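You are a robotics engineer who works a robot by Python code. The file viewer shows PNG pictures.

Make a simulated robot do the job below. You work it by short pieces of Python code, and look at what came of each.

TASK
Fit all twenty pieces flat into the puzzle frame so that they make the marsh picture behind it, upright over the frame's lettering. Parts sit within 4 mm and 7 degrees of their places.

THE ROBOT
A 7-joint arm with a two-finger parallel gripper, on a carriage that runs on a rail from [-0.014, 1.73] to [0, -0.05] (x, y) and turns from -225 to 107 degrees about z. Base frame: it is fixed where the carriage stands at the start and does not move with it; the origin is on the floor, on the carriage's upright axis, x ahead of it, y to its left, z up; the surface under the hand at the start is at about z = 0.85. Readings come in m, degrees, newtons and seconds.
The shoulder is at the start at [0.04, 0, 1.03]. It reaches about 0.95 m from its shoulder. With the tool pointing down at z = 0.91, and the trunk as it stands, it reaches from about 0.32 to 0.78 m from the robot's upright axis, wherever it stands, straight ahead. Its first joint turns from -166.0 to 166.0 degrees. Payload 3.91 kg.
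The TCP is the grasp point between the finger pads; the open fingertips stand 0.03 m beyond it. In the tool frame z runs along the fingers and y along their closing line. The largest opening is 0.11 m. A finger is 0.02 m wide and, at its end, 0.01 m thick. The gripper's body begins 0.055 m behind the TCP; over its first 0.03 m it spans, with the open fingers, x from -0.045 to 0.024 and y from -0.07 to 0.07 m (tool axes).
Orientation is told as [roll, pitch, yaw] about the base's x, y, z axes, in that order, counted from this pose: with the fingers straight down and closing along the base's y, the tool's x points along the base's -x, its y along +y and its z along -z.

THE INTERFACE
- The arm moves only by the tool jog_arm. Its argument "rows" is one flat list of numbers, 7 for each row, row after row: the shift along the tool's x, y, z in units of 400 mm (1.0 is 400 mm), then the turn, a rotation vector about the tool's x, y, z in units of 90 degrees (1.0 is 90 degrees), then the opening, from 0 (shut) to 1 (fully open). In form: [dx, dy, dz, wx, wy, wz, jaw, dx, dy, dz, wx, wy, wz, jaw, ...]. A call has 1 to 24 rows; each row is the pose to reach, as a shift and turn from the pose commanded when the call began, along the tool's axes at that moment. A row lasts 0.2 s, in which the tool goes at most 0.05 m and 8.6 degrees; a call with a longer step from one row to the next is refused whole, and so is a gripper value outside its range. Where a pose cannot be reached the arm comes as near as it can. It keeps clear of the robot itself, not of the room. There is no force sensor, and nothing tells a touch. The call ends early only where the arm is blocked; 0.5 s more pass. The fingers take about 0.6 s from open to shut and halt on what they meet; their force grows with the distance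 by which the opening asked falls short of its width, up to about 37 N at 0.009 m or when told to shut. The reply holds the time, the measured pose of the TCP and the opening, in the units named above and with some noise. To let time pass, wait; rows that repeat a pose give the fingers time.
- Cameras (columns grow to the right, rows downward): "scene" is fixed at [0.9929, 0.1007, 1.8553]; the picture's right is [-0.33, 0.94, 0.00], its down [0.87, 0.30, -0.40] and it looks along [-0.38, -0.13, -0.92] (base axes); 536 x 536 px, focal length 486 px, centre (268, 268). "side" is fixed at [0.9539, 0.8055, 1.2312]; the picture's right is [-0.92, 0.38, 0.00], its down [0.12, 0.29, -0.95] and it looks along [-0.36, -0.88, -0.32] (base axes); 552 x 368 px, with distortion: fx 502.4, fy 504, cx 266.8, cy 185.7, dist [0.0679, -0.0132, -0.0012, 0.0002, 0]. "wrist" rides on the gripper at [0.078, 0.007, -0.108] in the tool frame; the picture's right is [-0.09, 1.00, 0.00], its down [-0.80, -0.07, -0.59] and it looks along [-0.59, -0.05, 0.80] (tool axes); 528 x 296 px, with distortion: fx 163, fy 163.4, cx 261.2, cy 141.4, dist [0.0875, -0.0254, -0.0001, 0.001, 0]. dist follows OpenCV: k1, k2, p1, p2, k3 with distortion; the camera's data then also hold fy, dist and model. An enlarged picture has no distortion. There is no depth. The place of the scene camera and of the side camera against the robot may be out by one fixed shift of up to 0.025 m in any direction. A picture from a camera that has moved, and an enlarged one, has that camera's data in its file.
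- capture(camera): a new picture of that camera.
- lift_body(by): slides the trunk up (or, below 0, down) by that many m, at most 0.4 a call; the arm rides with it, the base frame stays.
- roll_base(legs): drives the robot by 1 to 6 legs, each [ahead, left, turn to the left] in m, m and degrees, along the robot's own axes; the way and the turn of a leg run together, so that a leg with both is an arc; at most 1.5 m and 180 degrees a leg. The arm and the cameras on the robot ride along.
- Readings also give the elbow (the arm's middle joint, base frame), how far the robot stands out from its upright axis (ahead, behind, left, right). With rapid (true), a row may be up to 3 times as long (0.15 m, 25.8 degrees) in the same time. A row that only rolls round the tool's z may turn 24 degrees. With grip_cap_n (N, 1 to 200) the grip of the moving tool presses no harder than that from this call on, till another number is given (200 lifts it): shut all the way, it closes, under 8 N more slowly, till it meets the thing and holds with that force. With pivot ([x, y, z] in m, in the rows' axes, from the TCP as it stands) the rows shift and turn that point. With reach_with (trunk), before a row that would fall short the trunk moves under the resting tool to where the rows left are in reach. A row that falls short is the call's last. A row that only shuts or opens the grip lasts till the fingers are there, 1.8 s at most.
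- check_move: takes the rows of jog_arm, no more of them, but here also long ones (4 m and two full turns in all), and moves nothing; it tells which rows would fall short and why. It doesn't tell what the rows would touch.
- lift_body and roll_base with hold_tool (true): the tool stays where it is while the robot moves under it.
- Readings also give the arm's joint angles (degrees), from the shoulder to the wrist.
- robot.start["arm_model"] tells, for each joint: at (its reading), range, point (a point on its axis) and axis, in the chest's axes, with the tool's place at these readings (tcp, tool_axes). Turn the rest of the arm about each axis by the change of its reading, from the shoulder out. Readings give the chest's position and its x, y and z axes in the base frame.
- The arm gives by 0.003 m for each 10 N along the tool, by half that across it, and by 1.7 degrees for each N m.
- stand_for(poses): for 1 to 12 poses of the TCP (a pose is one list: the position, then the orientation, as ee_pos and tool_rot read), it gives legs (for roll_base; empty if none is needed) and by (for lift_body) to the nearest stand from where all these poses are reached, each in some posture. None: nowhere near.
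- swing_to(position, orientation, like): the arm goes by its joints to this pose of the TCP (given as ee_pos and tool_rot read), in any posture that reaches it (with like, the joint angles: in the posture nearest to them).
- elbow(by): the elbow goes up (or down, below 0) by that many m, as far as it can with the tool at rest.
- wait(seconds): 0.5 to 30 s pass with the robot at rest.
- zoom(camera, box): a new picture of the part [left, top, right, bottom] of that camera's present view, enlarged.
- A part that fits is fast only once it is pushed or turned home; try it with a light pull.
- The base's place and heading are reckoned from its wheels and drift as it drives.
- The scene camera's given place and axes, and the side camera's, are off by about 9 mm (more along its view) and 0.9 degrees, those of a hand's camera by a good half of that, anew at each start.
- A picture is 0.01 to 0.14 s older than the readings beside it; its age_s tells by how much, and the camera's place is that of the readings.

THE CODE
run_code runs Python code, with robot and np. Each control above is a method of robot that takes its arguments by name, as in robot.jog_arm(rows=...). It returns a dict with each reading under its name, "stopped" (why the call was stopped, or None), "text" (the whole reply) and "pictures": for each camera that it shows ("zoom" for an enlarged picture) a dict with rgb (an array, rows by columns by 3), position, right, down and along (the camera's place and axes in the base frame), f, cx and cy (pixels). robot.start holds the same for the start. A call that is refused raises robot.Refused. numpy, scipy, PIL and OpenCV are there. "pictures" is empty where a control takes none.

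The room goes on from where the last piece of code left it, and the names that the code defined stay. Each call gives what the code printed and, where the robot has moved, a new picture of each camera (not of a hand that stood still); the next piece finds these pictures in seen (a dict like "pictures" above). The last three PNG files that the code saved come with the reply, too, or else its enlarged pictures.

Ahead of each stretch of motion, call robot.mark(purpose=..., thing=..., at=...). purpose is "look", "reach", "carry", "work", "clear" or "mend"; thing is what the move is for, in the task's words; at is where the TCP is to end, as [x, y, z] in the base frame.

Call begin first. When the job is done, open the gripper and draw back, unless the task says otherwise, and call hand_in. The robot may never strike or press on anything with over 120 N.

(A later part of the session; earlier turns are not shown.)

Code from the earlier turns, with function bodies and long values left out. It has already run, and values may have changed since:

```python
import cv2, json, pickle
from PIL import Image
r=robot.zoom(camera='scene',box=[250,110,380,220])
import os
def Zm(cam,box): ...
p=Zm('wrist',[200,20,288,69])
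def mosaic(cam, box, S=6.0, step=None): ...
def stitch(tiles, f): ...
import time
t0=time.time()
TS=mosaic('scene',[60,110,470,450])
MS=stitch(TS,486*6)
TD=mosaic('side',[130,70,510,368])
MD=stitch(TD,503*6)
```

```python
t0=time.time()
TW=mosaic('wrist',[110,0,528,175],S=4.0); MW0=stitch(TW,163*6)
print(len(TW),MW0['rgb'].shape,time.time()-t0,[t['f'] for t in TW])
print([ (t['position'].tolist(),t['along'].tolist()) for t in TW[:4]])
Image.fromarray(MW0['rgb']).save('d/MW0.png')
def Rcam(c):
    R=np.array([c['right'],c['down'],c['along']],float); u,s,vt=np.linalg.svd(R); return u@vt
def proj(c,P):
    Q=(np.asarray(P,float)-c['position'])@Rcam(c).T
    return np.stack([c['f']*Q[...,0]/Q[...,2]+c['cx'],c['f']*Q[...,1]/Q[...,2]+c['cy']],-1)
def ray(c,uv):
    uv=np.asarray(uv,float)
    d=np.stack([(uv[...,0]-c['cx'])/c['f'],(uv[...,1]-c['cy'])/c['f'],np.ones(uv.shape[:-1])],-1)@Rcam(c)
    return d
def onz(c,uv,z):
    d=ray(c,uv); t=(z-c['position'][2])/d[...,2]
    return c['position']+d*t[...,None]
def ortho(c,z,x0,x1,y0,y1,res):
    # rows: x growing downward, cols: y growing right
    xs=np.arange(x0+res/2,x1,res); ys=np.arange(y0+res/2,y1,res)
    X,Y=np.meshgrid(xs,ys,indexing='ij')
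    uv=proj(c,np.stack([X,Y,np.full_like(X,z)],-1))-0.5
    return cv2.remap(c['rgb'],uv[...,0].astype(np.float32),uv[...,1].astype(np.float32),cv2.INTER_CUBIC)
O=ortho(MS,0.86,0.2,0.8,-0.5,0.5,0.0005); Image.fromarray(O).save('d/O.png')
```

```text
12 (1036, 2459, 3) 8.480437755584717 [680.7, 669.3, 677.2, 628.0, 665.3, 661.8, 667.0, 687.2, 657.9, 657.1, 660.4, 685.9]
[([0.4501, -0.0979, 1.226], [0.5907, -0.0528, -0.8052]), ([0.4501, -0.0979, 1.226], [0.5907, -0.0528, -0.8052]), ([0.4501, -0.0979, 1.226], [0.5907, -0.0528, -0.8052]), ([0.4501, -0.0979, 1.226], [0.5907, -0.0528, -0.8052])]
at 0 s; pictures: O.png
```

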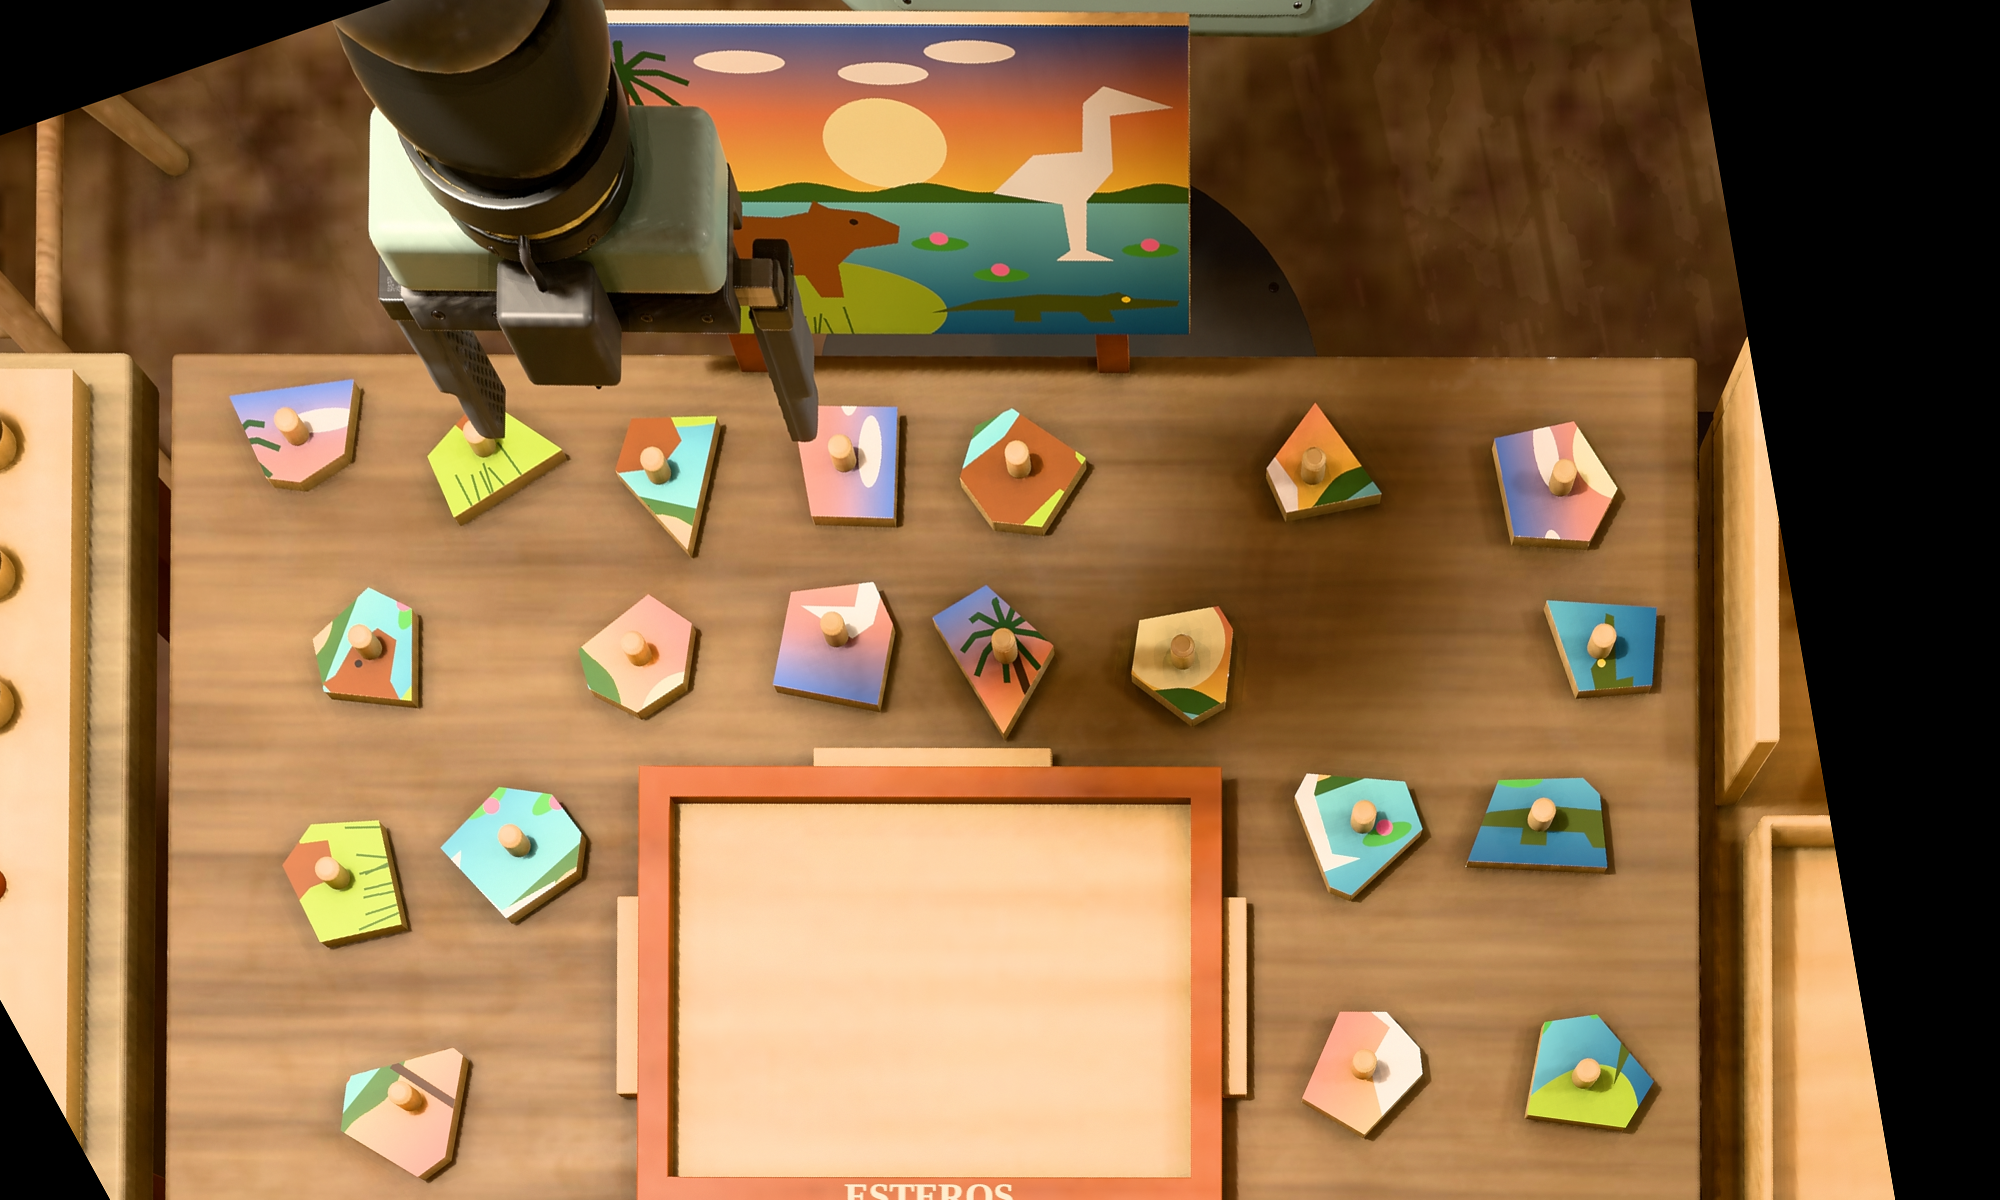

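View /workdir/runs/start0/d/MW0.png

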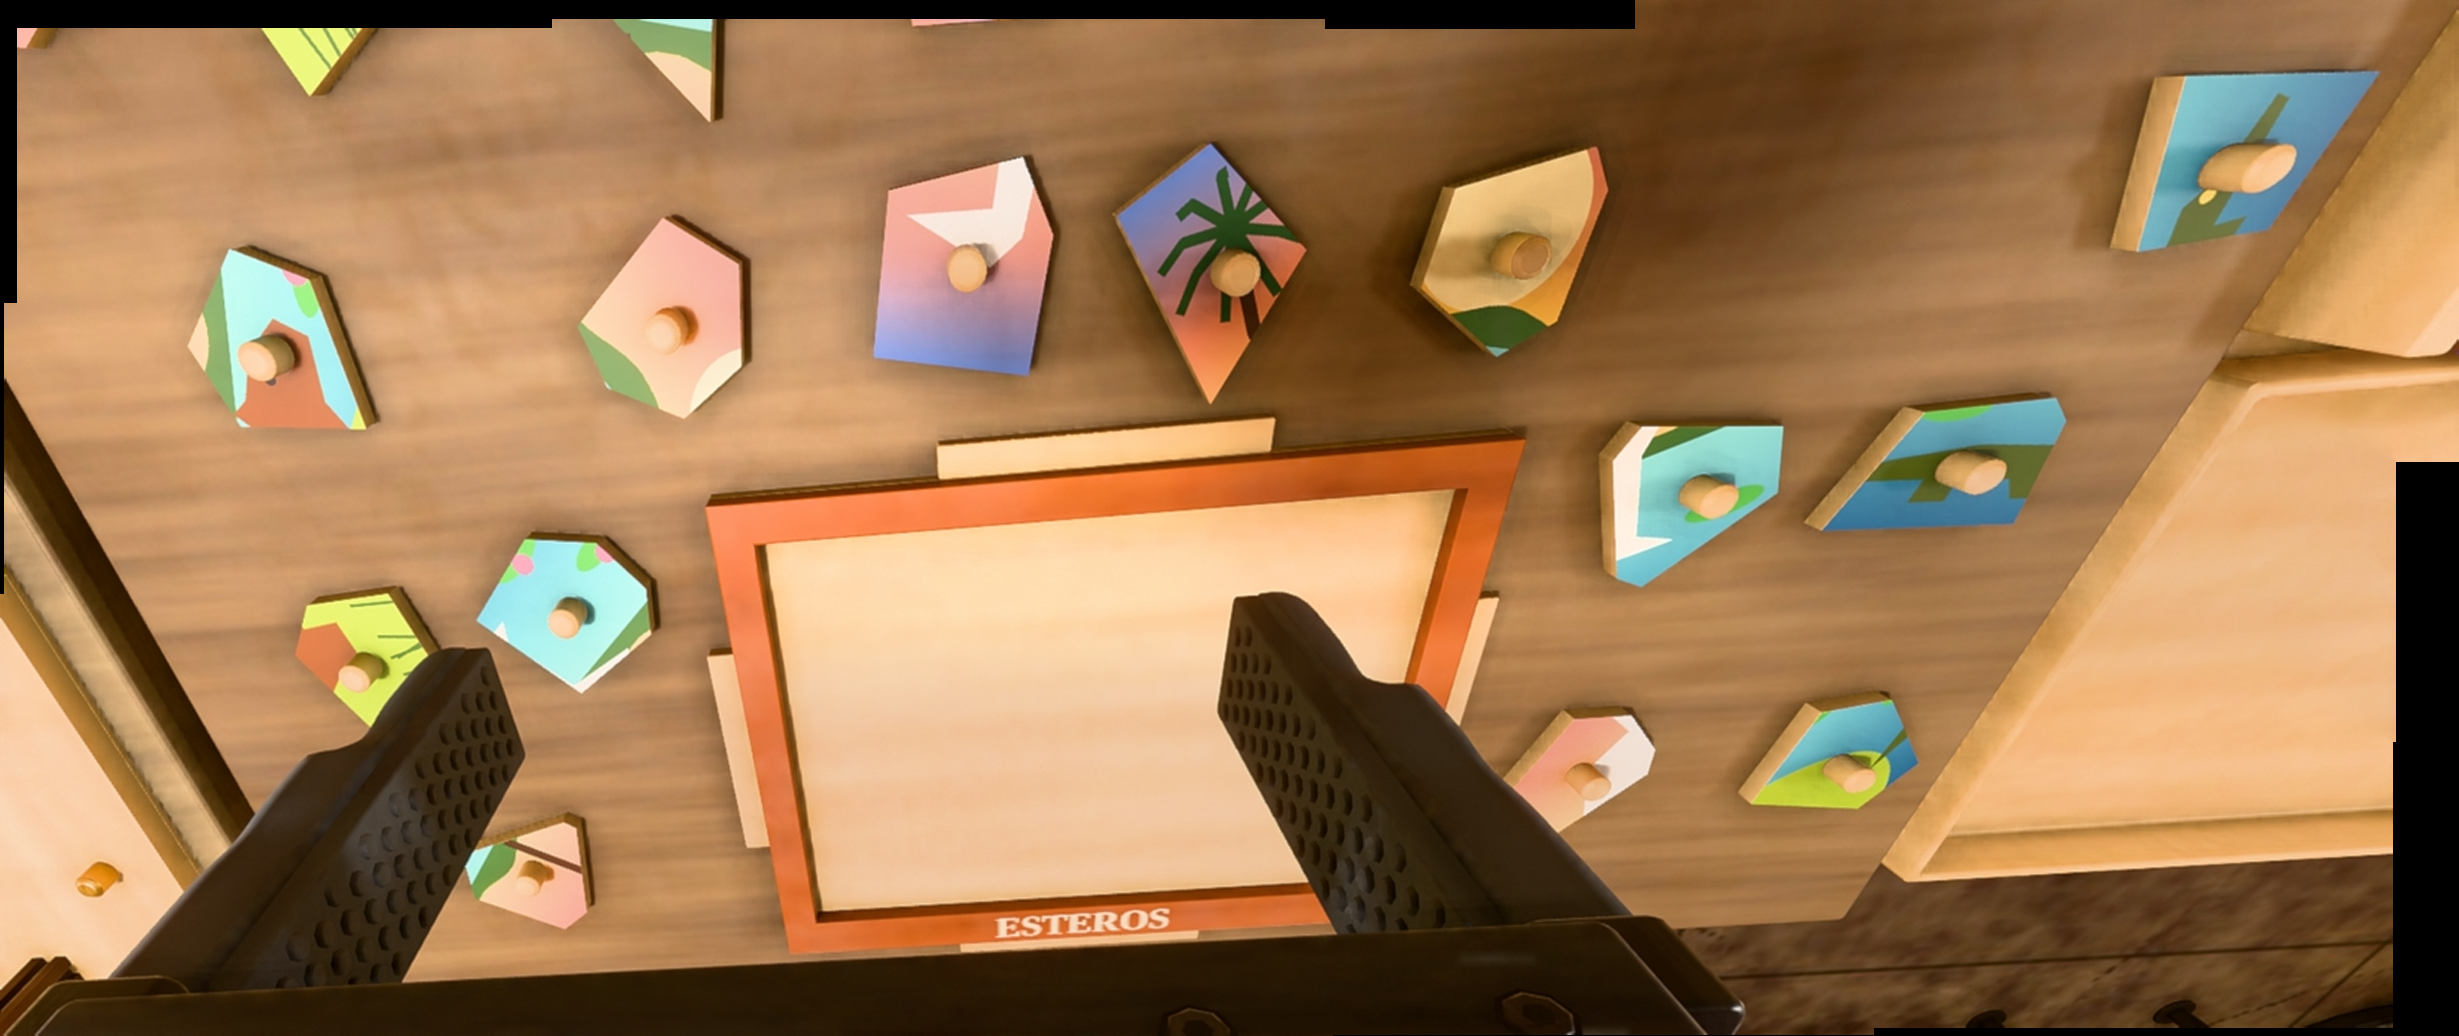

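View /workdir/runs/start0/d/O.png

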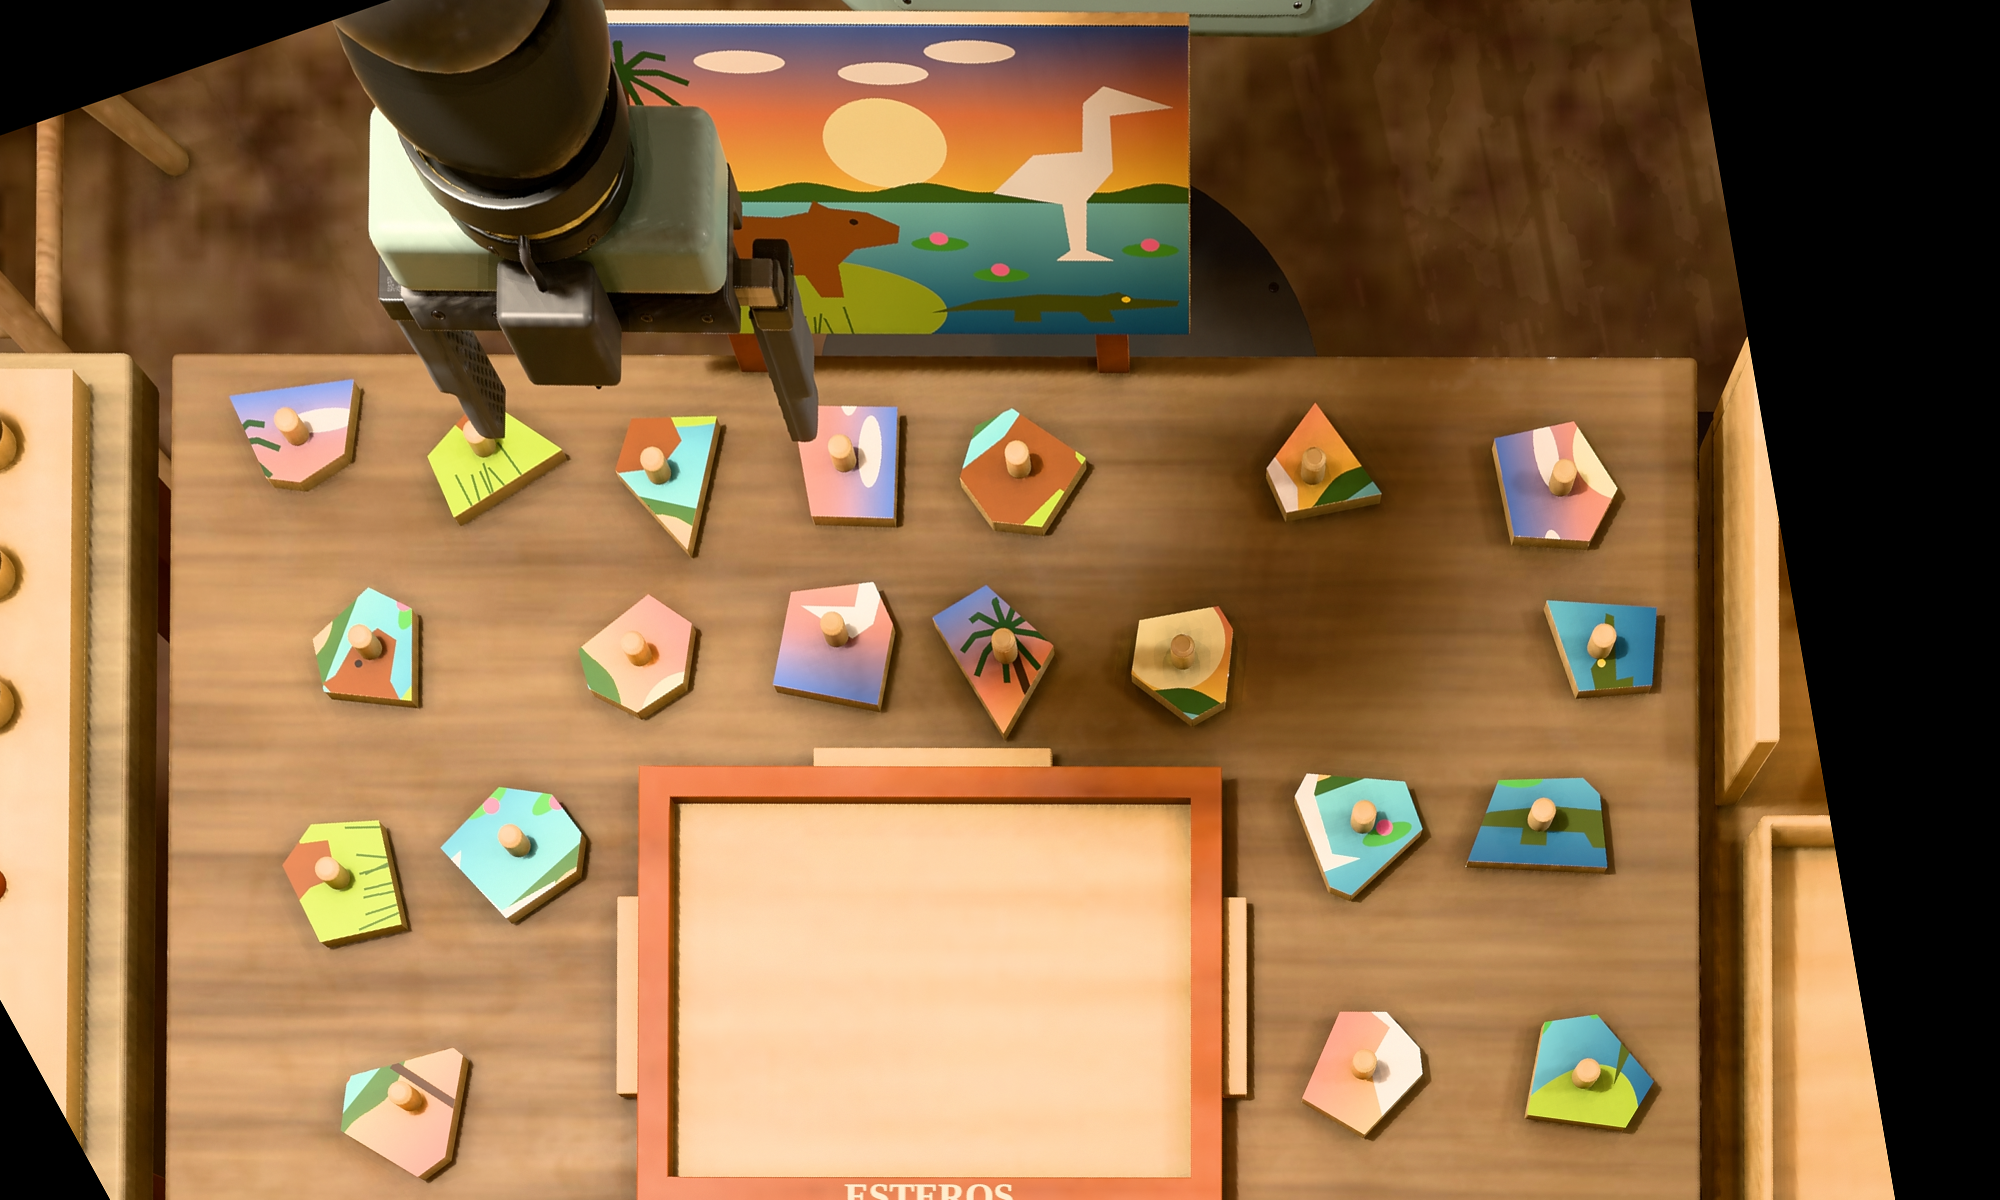

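```python
V0={
0:[(229,396),(355,379),(349,449),(303,482),(272,479)],
1:[(428,456),(463,416),(505,411),(563,453),(457,517)],
2:[(627,418),(717,416),(689,551),(616,463)],
3:[(806,404),(897,406),(895,519),(812,517),(797,440)],
4:[(975,425),(1014,408),(1086,458),(1043,527),(994,523),(960,477)],
5:[(1315,403),(1381,491),(1287,513),(1267,470)],
6:[(1494,436),(1575,421),(1617,489),(1589,540),(1513,537)],
7:[(368,587),(411,603),(416,700),(324,693),(312,641)],
8:[(648,595),(692,625),(687,684),(640,712),(590,688),(581,654)],
9:[(791,591),(874,582),(893,622),(880,705),(775,687)],
10:[(986,586),(1053,645),(1004,733),(933,619)],
11:[(1139,621),(1219,606),(1233,624),(1225,701),(1192,720),(1132,674)],
12:[(1547,600),(1657,607),(1653,687),(1578,692)],
13:[(311,824),(380,820),(404,923),(325,941),(283,864)],
14:[(498,787),(554,793),(584,835),(579,875),(508,918),(441,848)],
15:[(1306,774),(1407,781),(1422,834),(1350,895),(1332,885),(1296,795)],
16:[(1498,779),(1586,778),(1600,793),(1608,867),(1468,861)],
17:[(346,1077),(455,1048),(463,1056),(446,1157),(422,1177),(342,1125)],
18:[(1340,1012),(1390,1012),(1421,1045),(1422,1072),(1365,1133),(1303,1096)],
19:[(1545,1022),(1598,1014),(1653,1083),(1628,1128),(1527,1115)],
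}
V0={k:np.array([[0.2+r*0.0005,-0.5+c*0.0005] for c,r in v]) for k,v in V0.items()}
def sheet(cam,polys,z,keys,name,res=0.00016,half=0.043,ncol=4,draw=True):
    ims=[]
    for k in keys:
        c=(polys[k].max(0)+polys[k].min(0))/2
        im=ortho(cam,z,c[0]-half,c[0]+half,c[1]-half,c[1]+half,res)
        n=int(2*half/res)-1; im=im[:n,:n].copy()
        for j,v in enumerate(polys[k]):
            q=((v-c+half)/res-0.5)[::-1]
            if draw: cv2.circle(im,tuple(np.round(q*16).astype(int)),32,(255,0,0),-1,cv2.LINE_AA,4)
            d=(v-c)/np.linalg.norm(v-c); q2=q+d[::-1]*18
            cv2.putText(im,str(j),(int(q2[0])-5,int(q2[1])+5),0,0.5,(0,0,0),1,cv2.LINE_AA)
        cv2.putText(im,str(k),(5,25),0,0.9,(255,255,255),2)
        ims.append(im)
    while len(ims)%ncol: ims.append(np.zeros_like(ims[0]))
    S=np.vstack([np.hstack(ims[i:i+ncol]) for i in range(0,len(ims),ncol)])
    Image.fromarray(S).save(name)
sheet(MS,V0,0.86,range(0,12),'d/s0.png'); sheet(MS,V0,0.86,range(12,20),'d/s1.png')
```

```text
at 0 s; pictures: none, as the robot has not moved
```

View /workdir/runs/start0/d/s0.png

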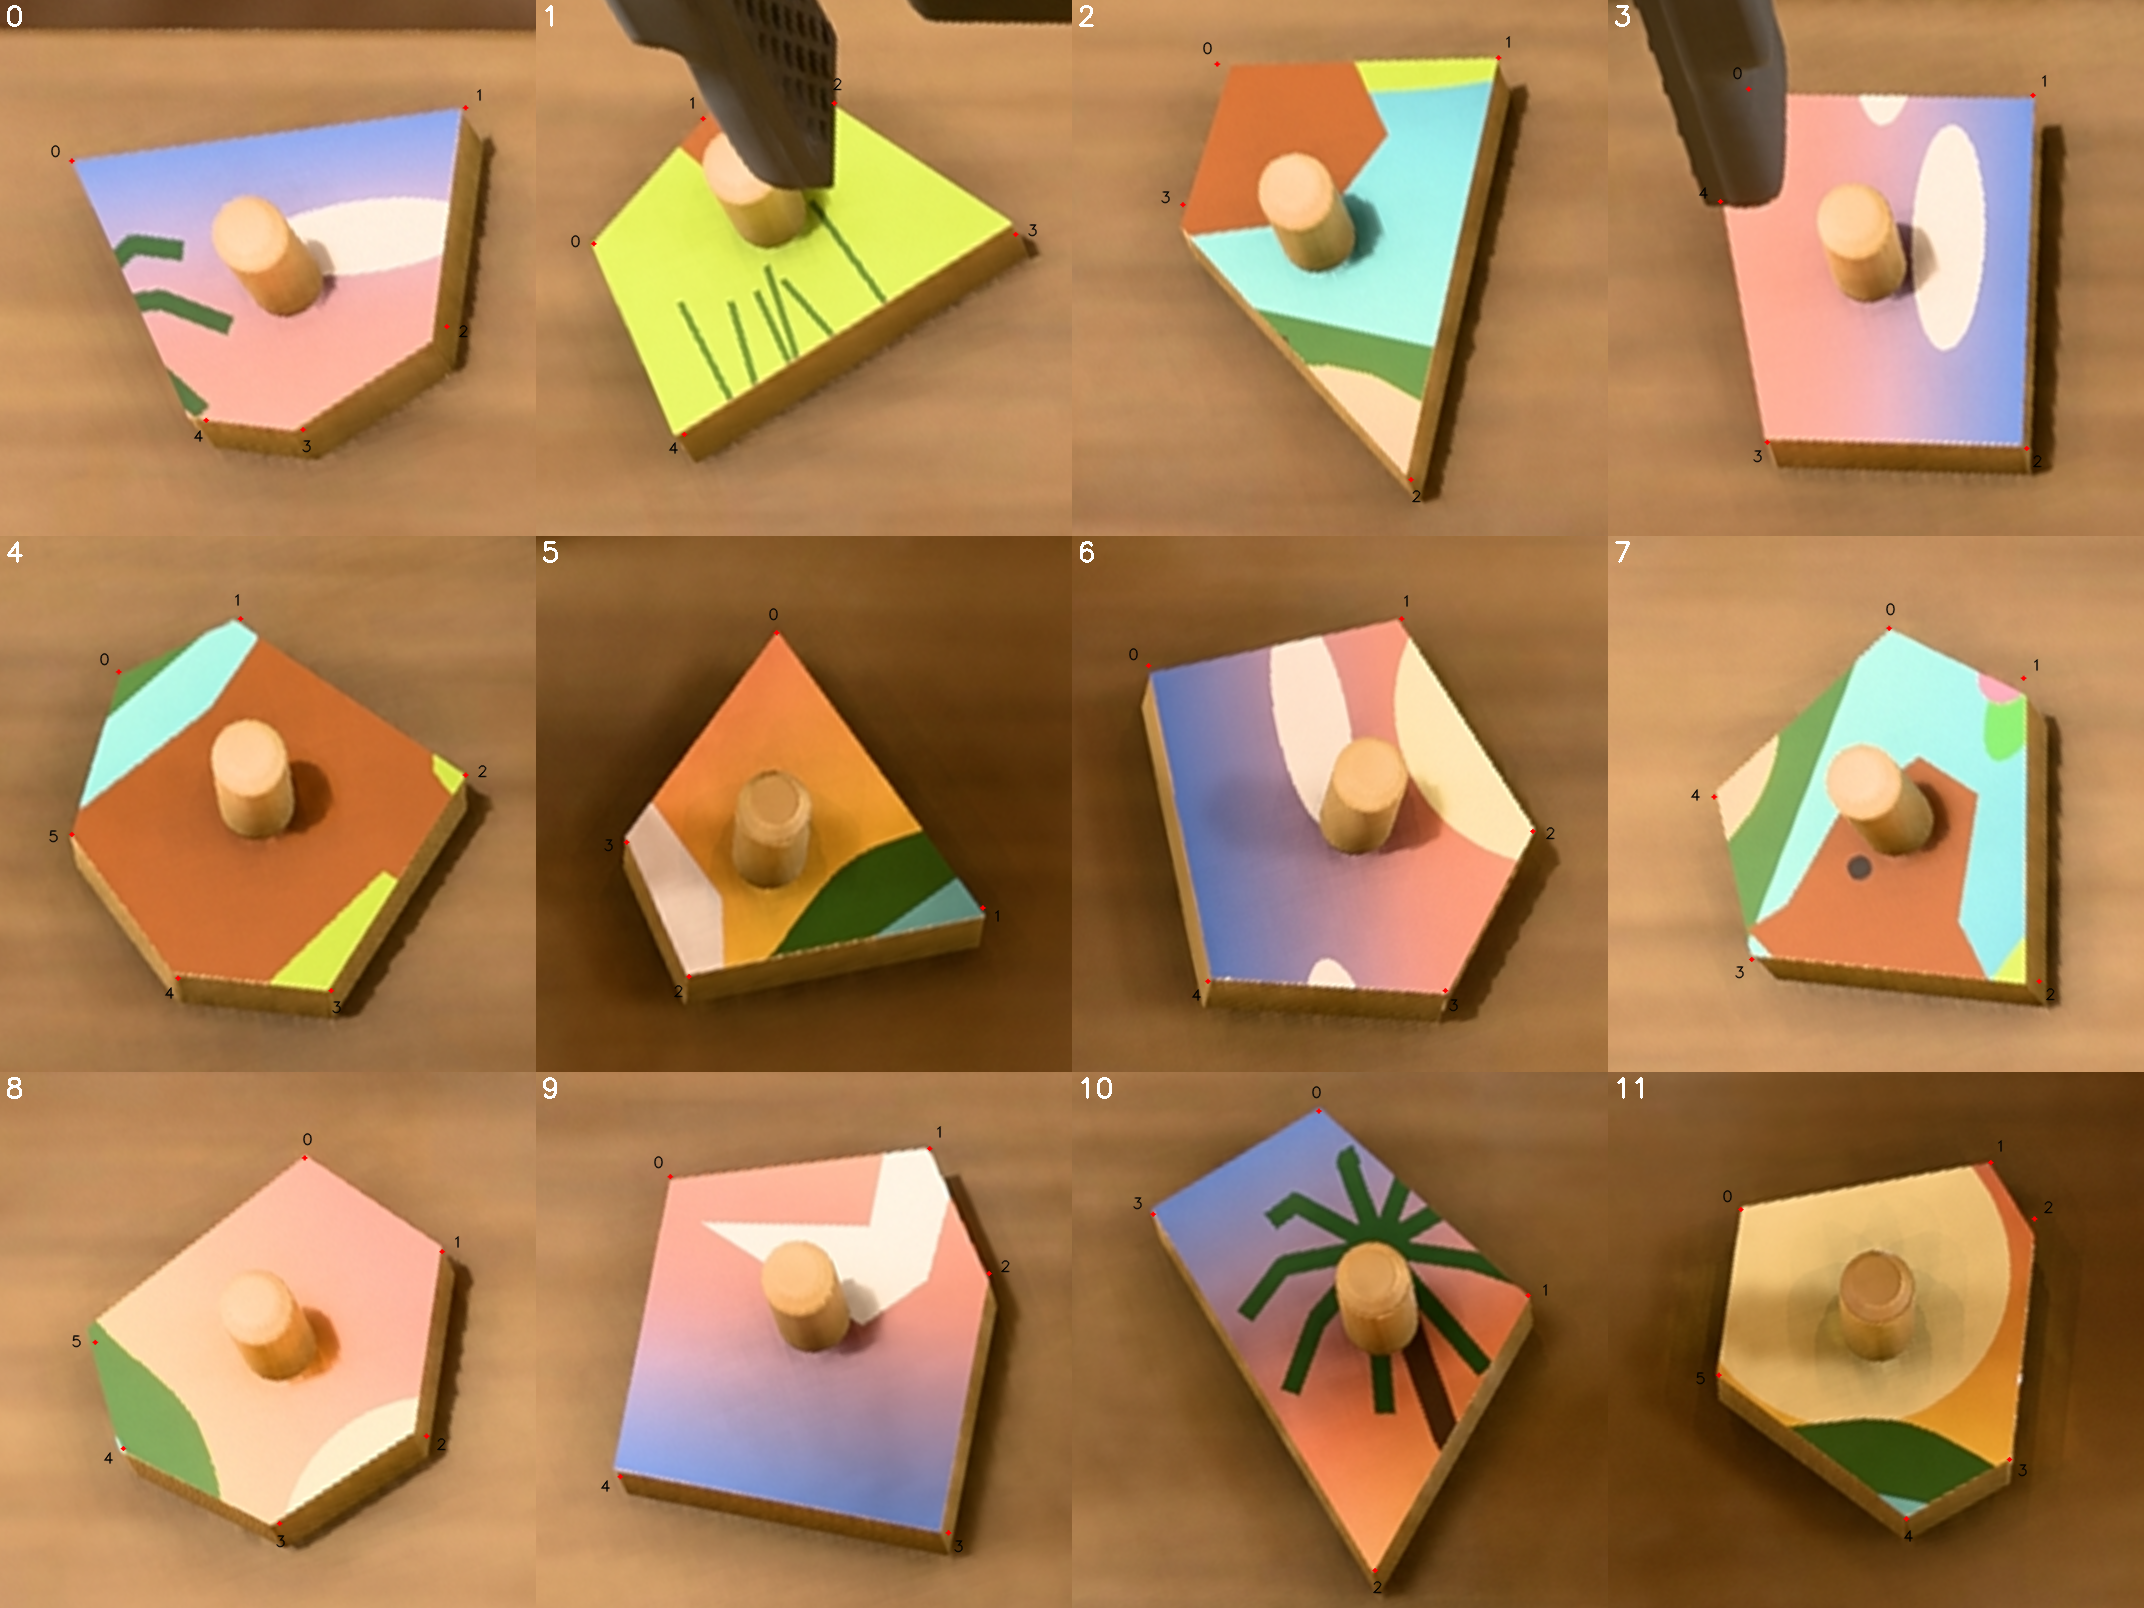

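View /workdir/runs/start0/d/s1.png

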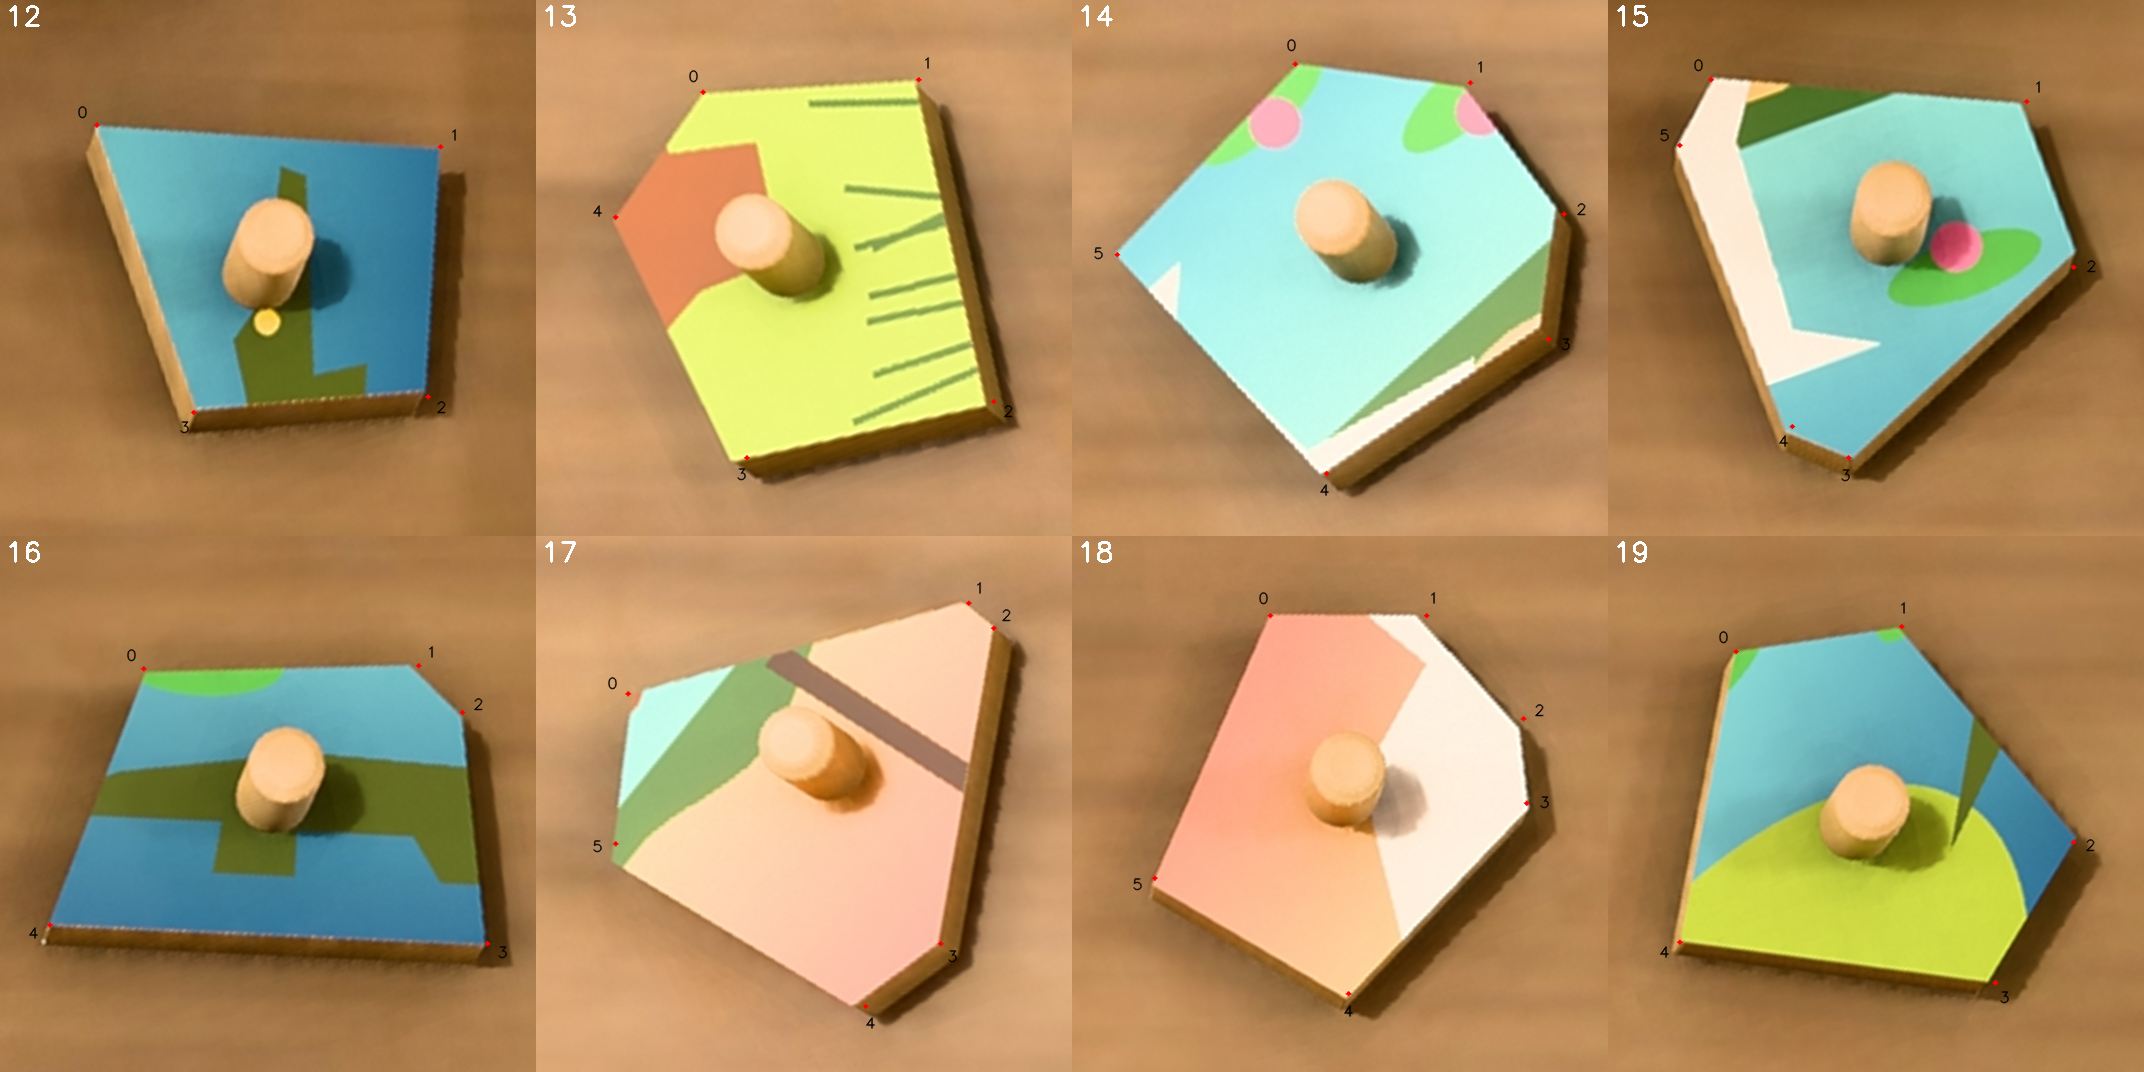

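```python
SH={
0:[(72,160),(463,108),(433,342),(297,430),(193,418)],
1:[(594,243),(712,112),(795,75),(1013,224),(675,436)],
2:[(1232,66),(1497,58),(1410,476),(1184,231)],
3:[(1706,93),(2035,97),(2022,442),(1769,438)],
4:[(121,672),(237,619),(466,775),(329,990),(178,973),(73,832)],
5:[(777,631),(984,915),(688,974),(625,838)],
6:[(1150,674),(1401,619),(1534,829),(1444,993),(1209,979)],
7:[(1890,629),(2026,696),(2025,982),(1752,955),(1715,795)],
8:[(305,1157),(441,1250),(414,1431),(276,1526),(119,1446),(90,1322)],
9:[(670,1177),(931,1148),(989,1280),(941,1531),(614,1468)],
10:[(1319,1107),(1529,1294),(1375,1570),(1153,1208)],
11:[(1741,1207),(1989,1163),(2034,1235),(2010,1459),(1906,1516),(1718,1374)],
12:[(97,126),(440,149),(424,390),(194,409)],
13:[(703,92),(917,85),(986,406),(731,461),(615,217)],
14:[(1296,64),(1464,86),(1555,205),(1538,325),(1322,473),(1117,254)],
15:[(1714,78),(2023,103),(2075,252),(1850,458),(1786,430),(1679,145)],
16:[(145,672),(411,665),(461,713),(485,944),(50,925)],
17:[(633,694),(964,602),(994,628),(941,943),(855,1005),(612,860)],
18:[(1270,615),(1417,616),(1519,726),(1527,805),(1348,996),(1154,879)],
19:[(1736,653),(1901,628),(2075,838),(1989,982),(1680,941)]}
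V1={}
for k,v in SH.items():
    i=k if k<12 else k-12
    c=(V0[k].max(0)+V0[k].min(0))/2
    v=np.array(v,float)-[536*(i%4),536*(i//4)]
    V1[k]=c-0.043+(v[:,::-1]+0.5)*0.00016
from scipy.ndimage import map_coordinates, gaussian_filter1d
from scipy.optimize import least_squares
from scipy.spatial.transform import Rotation as Rot
def samp(img,uv):
    uv=(uv-0.5).astype(np.float32)
    return cv2.remap(img,uv[...,0],uv[...,1],cv2.INTER_LINEAR,borderValue=0).astype(np.float32)
def edge_meas(img,a,b,w=3.0,t0=0.1,t1=0.9,sig=0.8,mask=None):
    # best straight edge near the image segment a-b; returns two points on it, and a score
    L=np.linalg.norm(b-a); d=(b-a)/L; n=np.array([-d[1],d[0]])
    N=int(max(8,min(80,L*(t1-t0)))); ts=np.linspace(t0,t1,N)
    st=0.2; os_=np.arange(-w-4,w+4+1e-6,st)
    uv=a+ts[:,None,None]*(b-a)+os_[None,:,None]*n
    P=samp(img,uv)
    G=np.linalg.norm(gaussian_filter1d(P,sig/st,axis=1,order=1),axis=2)/st
    H,W=img.shape[:2]
    ok=((uv[...,0]>1)&(uv[...,0]<W-1)&(uv[...,1]>1)&(uv[...,1]<H-1)).all(1)&(P.sum(2).min(1)>0)
    if mask is not None: ok&=samp(mask,uv).min(1)>200
    if ok.sum()<6 or ok.mean()<0.3: return None
    G=G[ok]; ts=ts[ok]; s=(ts-ts[0])/(ts[-1]-ts[0])
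    Gs=np.sqrt(G)
    o=np.arange(-w,w+1e-6,0.2)
    OO=o[:,None,None]*(1-s)+o[None,:,None]*s
    idx=np.clip(np.round((OO-os_[0])/st).astype(int),0,len(os_)-1)
    sc=Gs[np.arange(len(s)),idx].mean(2)
    i,j=np.unravel_index(sc.argmax(),sc.shape)
    line=o[i]*(1-s)+o[j]*s
    # local peaks, robust line
    pk=[];wt=[]
    for q in range(len(s)):
        m=np.abs(os_-line[q])<=1.01; g=G[q][m]; x=os_[m]; u=g.argmax()
        if 0<u<len(g)-1:
            den=g[u-1]-2*g[u]+g[u+1]; pk.append(x[u]+(0.5*(g[u-1]-g[u+1])/den*st if den<0 else 0)); wt.append(min(g[u],25))
        else: pk.append(line[q]); wt.append(1e-3)
    pk=np.array(pk);wt=np.array(wt); A=np.c_[1-s,s]; co=np.array([o[i],o[j]])
    for it in range(4):
        r=pk-A@co; ww=wt/(1+(r/0.4)**2); co=np.linalg.lstsq(A*np.sqrt(ww)[:,None],pk*np.sqrt(ww),rcond=None)[0]
    r=pk-A@co
    good=np.mean((np.abs(r)<0.6)&(wt>2))
    return dict(p=np.array([a+ts[0]*(b-a)+co[0]*n,a+ts[-1]*(b-a)+co[1]*n]),off=co,g=float(np.median(wt)),good=good,L=L*(ts[-1]-ts[0]))
def to3(v,z): return np.c_[v,np.full(len(v),z)]
def isect(l1,l2):
    d1=l1[1]-l1[0];d2=l2[1]-l2[0]
    t=np.linalg.solve(np.c_[d1,-d2],l2[0]-l1[0]); return l1[0]+t[0]*d1
def refine(cam,v,z,w=2.0):
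    uv=proj(cam,to3(v,z)); n=len(v); ls=[];info=[]
    for i in range(n):
        e=edge_meas(cam['rgb'],uv[i],uv[(i+1)%n],w)
        if e is None or e['good']<0.4: ls.append(np.array([v[i],v[(i+1)%n]])); info.append(None)
        else: ls.append(onz(cam,e['p'],z)[:,:2]); info.append((np.round(e['off'],1).tolist(),round(e['good'],1)))
    return np.array([isect(ls[i-1],ls[i]) for i in range(n)]),info
V2={}
for k in V1:
    V2[k],info=refine(MS,V1[k],0.86); print(k,np.round(np.linalg.norm(V2[k]-V1[k],axis=1)*1000,1),[i[1] if i else None for i in info])
# picture from the side mosaic
s=2260/2166
q=np.array([(1242,77),(1685,180),(1625,754),(1218,546)],np.float32)*s
Hh=cv2.getPerspectiveTransform(q,np.float32([(0,0),(1300,0),(1300,950),(0,950)]))
PIC=cv2.warpPerspective(MD['rgb'],Hh,(1300,950),flags=cv2.INTER_CUBIC)
Image.fromarray(PIC).save('PIC.png')
sheet(MD,V2,0.86,range(0,8),'s2.png',res=0.0003,half=0.06)
```

```text
0 [0.  0.2 0.3 0.5 0.7] [np.float64(1.0), np.float64(1.0), np.float64(1.0), np.float64(1.0), np.float64(0.9)]
1 [0.6 0.8 0.7 0.2 0.1] [np.float64(1.0), None, np.float64(0.9), np.float64(1.0), np.float64(1.0)]
2 [0.3 0.2 0.6 1. ] [np.float64(1.0), np.float64(1.0), np.float64(0.8), np.float64(1.0)]
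3 [0.5 0.2 0.7 0.7] [np.float64(0.8), np.float64(1.0), np.float64(1.0), np.float64(0.8)]
4 [0.6 0.6 0.1 0.2 0.6 0.5] [np.float64(0.8), np.float64(1.0), np.float64(1.0), np.float64(1.0), np.float64(1.0), np.float64(0.9)]
5 [0.1 0.5 0.4 0.4] [np.float64(1.0), np.float64(0.9), np.float64(1.0), np.float64(1.0)]
6 [0.3 0.5 0.1 0.8 0.4] [np.float64(1.0), np.float64(1.0), np.float64(1.0), np.float64(1.0), np.float64(1.0)]
7 [0.3 0.2 0.3 0.2 0.7] [np.float64(1.0), np.float64(1.0), np.float64(1.0), np.float64(1.0), np.float64(0.9)]
8 [0.3 0.6 0.1 0.8 0.9 1.1] [np.float64(1.0), np.float64(1.0), np.float64(1.0), np.float64(1.0), np.float64(1.0), np.float64(1.0)]
9 [0.3 0.5 0.3 0.3 0.4] [np.float64(1.0), np.float64(1.0), np.float64(1.0), np.float64(1.0), np.float64(1.0)]
10 [0.  0.6 0.5 0.5] [np.float64(0.9), np.float64(0.8), np.float64(1.0), np.float64(1.0)]
11 [0.1 0.2 0.4 0.5 0.5 0.3] [np.float64(1.0), np.float64(1.0), np.float64(1.0), np.float64(0.9), np.float64(0.9), np.float64(1.0)]
12 [0.3 0.2 0.4 0.6] [np.float64(1.0), np.float64(1.0), np.float64(1.0), np.float64(0.9)]
13 [0.2 0.9 0.1 0.1 0.6] [np.float64(1.0), np.float64(1.0), np.float64(1.0), np.float64(1.0), np.float64(1.0)]
14 [0.3 0.  0.3 0.4 0.4 0.4] [np.float64(1.0), np.float64(1.0), np.float64(0.9), np.float64(1.0), np.float64(1.0), np.float64(1.0)]
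15 [0.2 0.4 0.1 0.3 0.4 0.7] [np.float64(0.9), np.float64(1.0), np.float64(1.0), np.float64(1.0), np.float64(1.0), np.float64(1.0)]
16 [0.1 0.3 0.4 0.2 0.5] [np.float64(1.0), np.float64(1.0), np.float64(1.0), np.float64(1.0), np.float64(1.0)]
17 [0.3 0.2 0.3 0.5 0.5 0.3] [np.float64(1.0), np.float64(1.0), np.float64(1.0), np.float64(1.0), np.float64(1.0), np.float64(1.0)]
18 [0.2 0.4 0.3 0.6 0.5 1. ] [np.float64(1.0), np.float64(1.0), np.float64(1.0), np.float64(1.0), np.float64(1.0), np.float64(1.0)]
19 [0.4 0.5 0.2 0.3 0. ] [np.float64(1.0), np.float64(1.0), np.float64(1.0), np.float64(1.0), np.float64(1.0)]
at 0 s; pictures: PIC.png, s2.png
```

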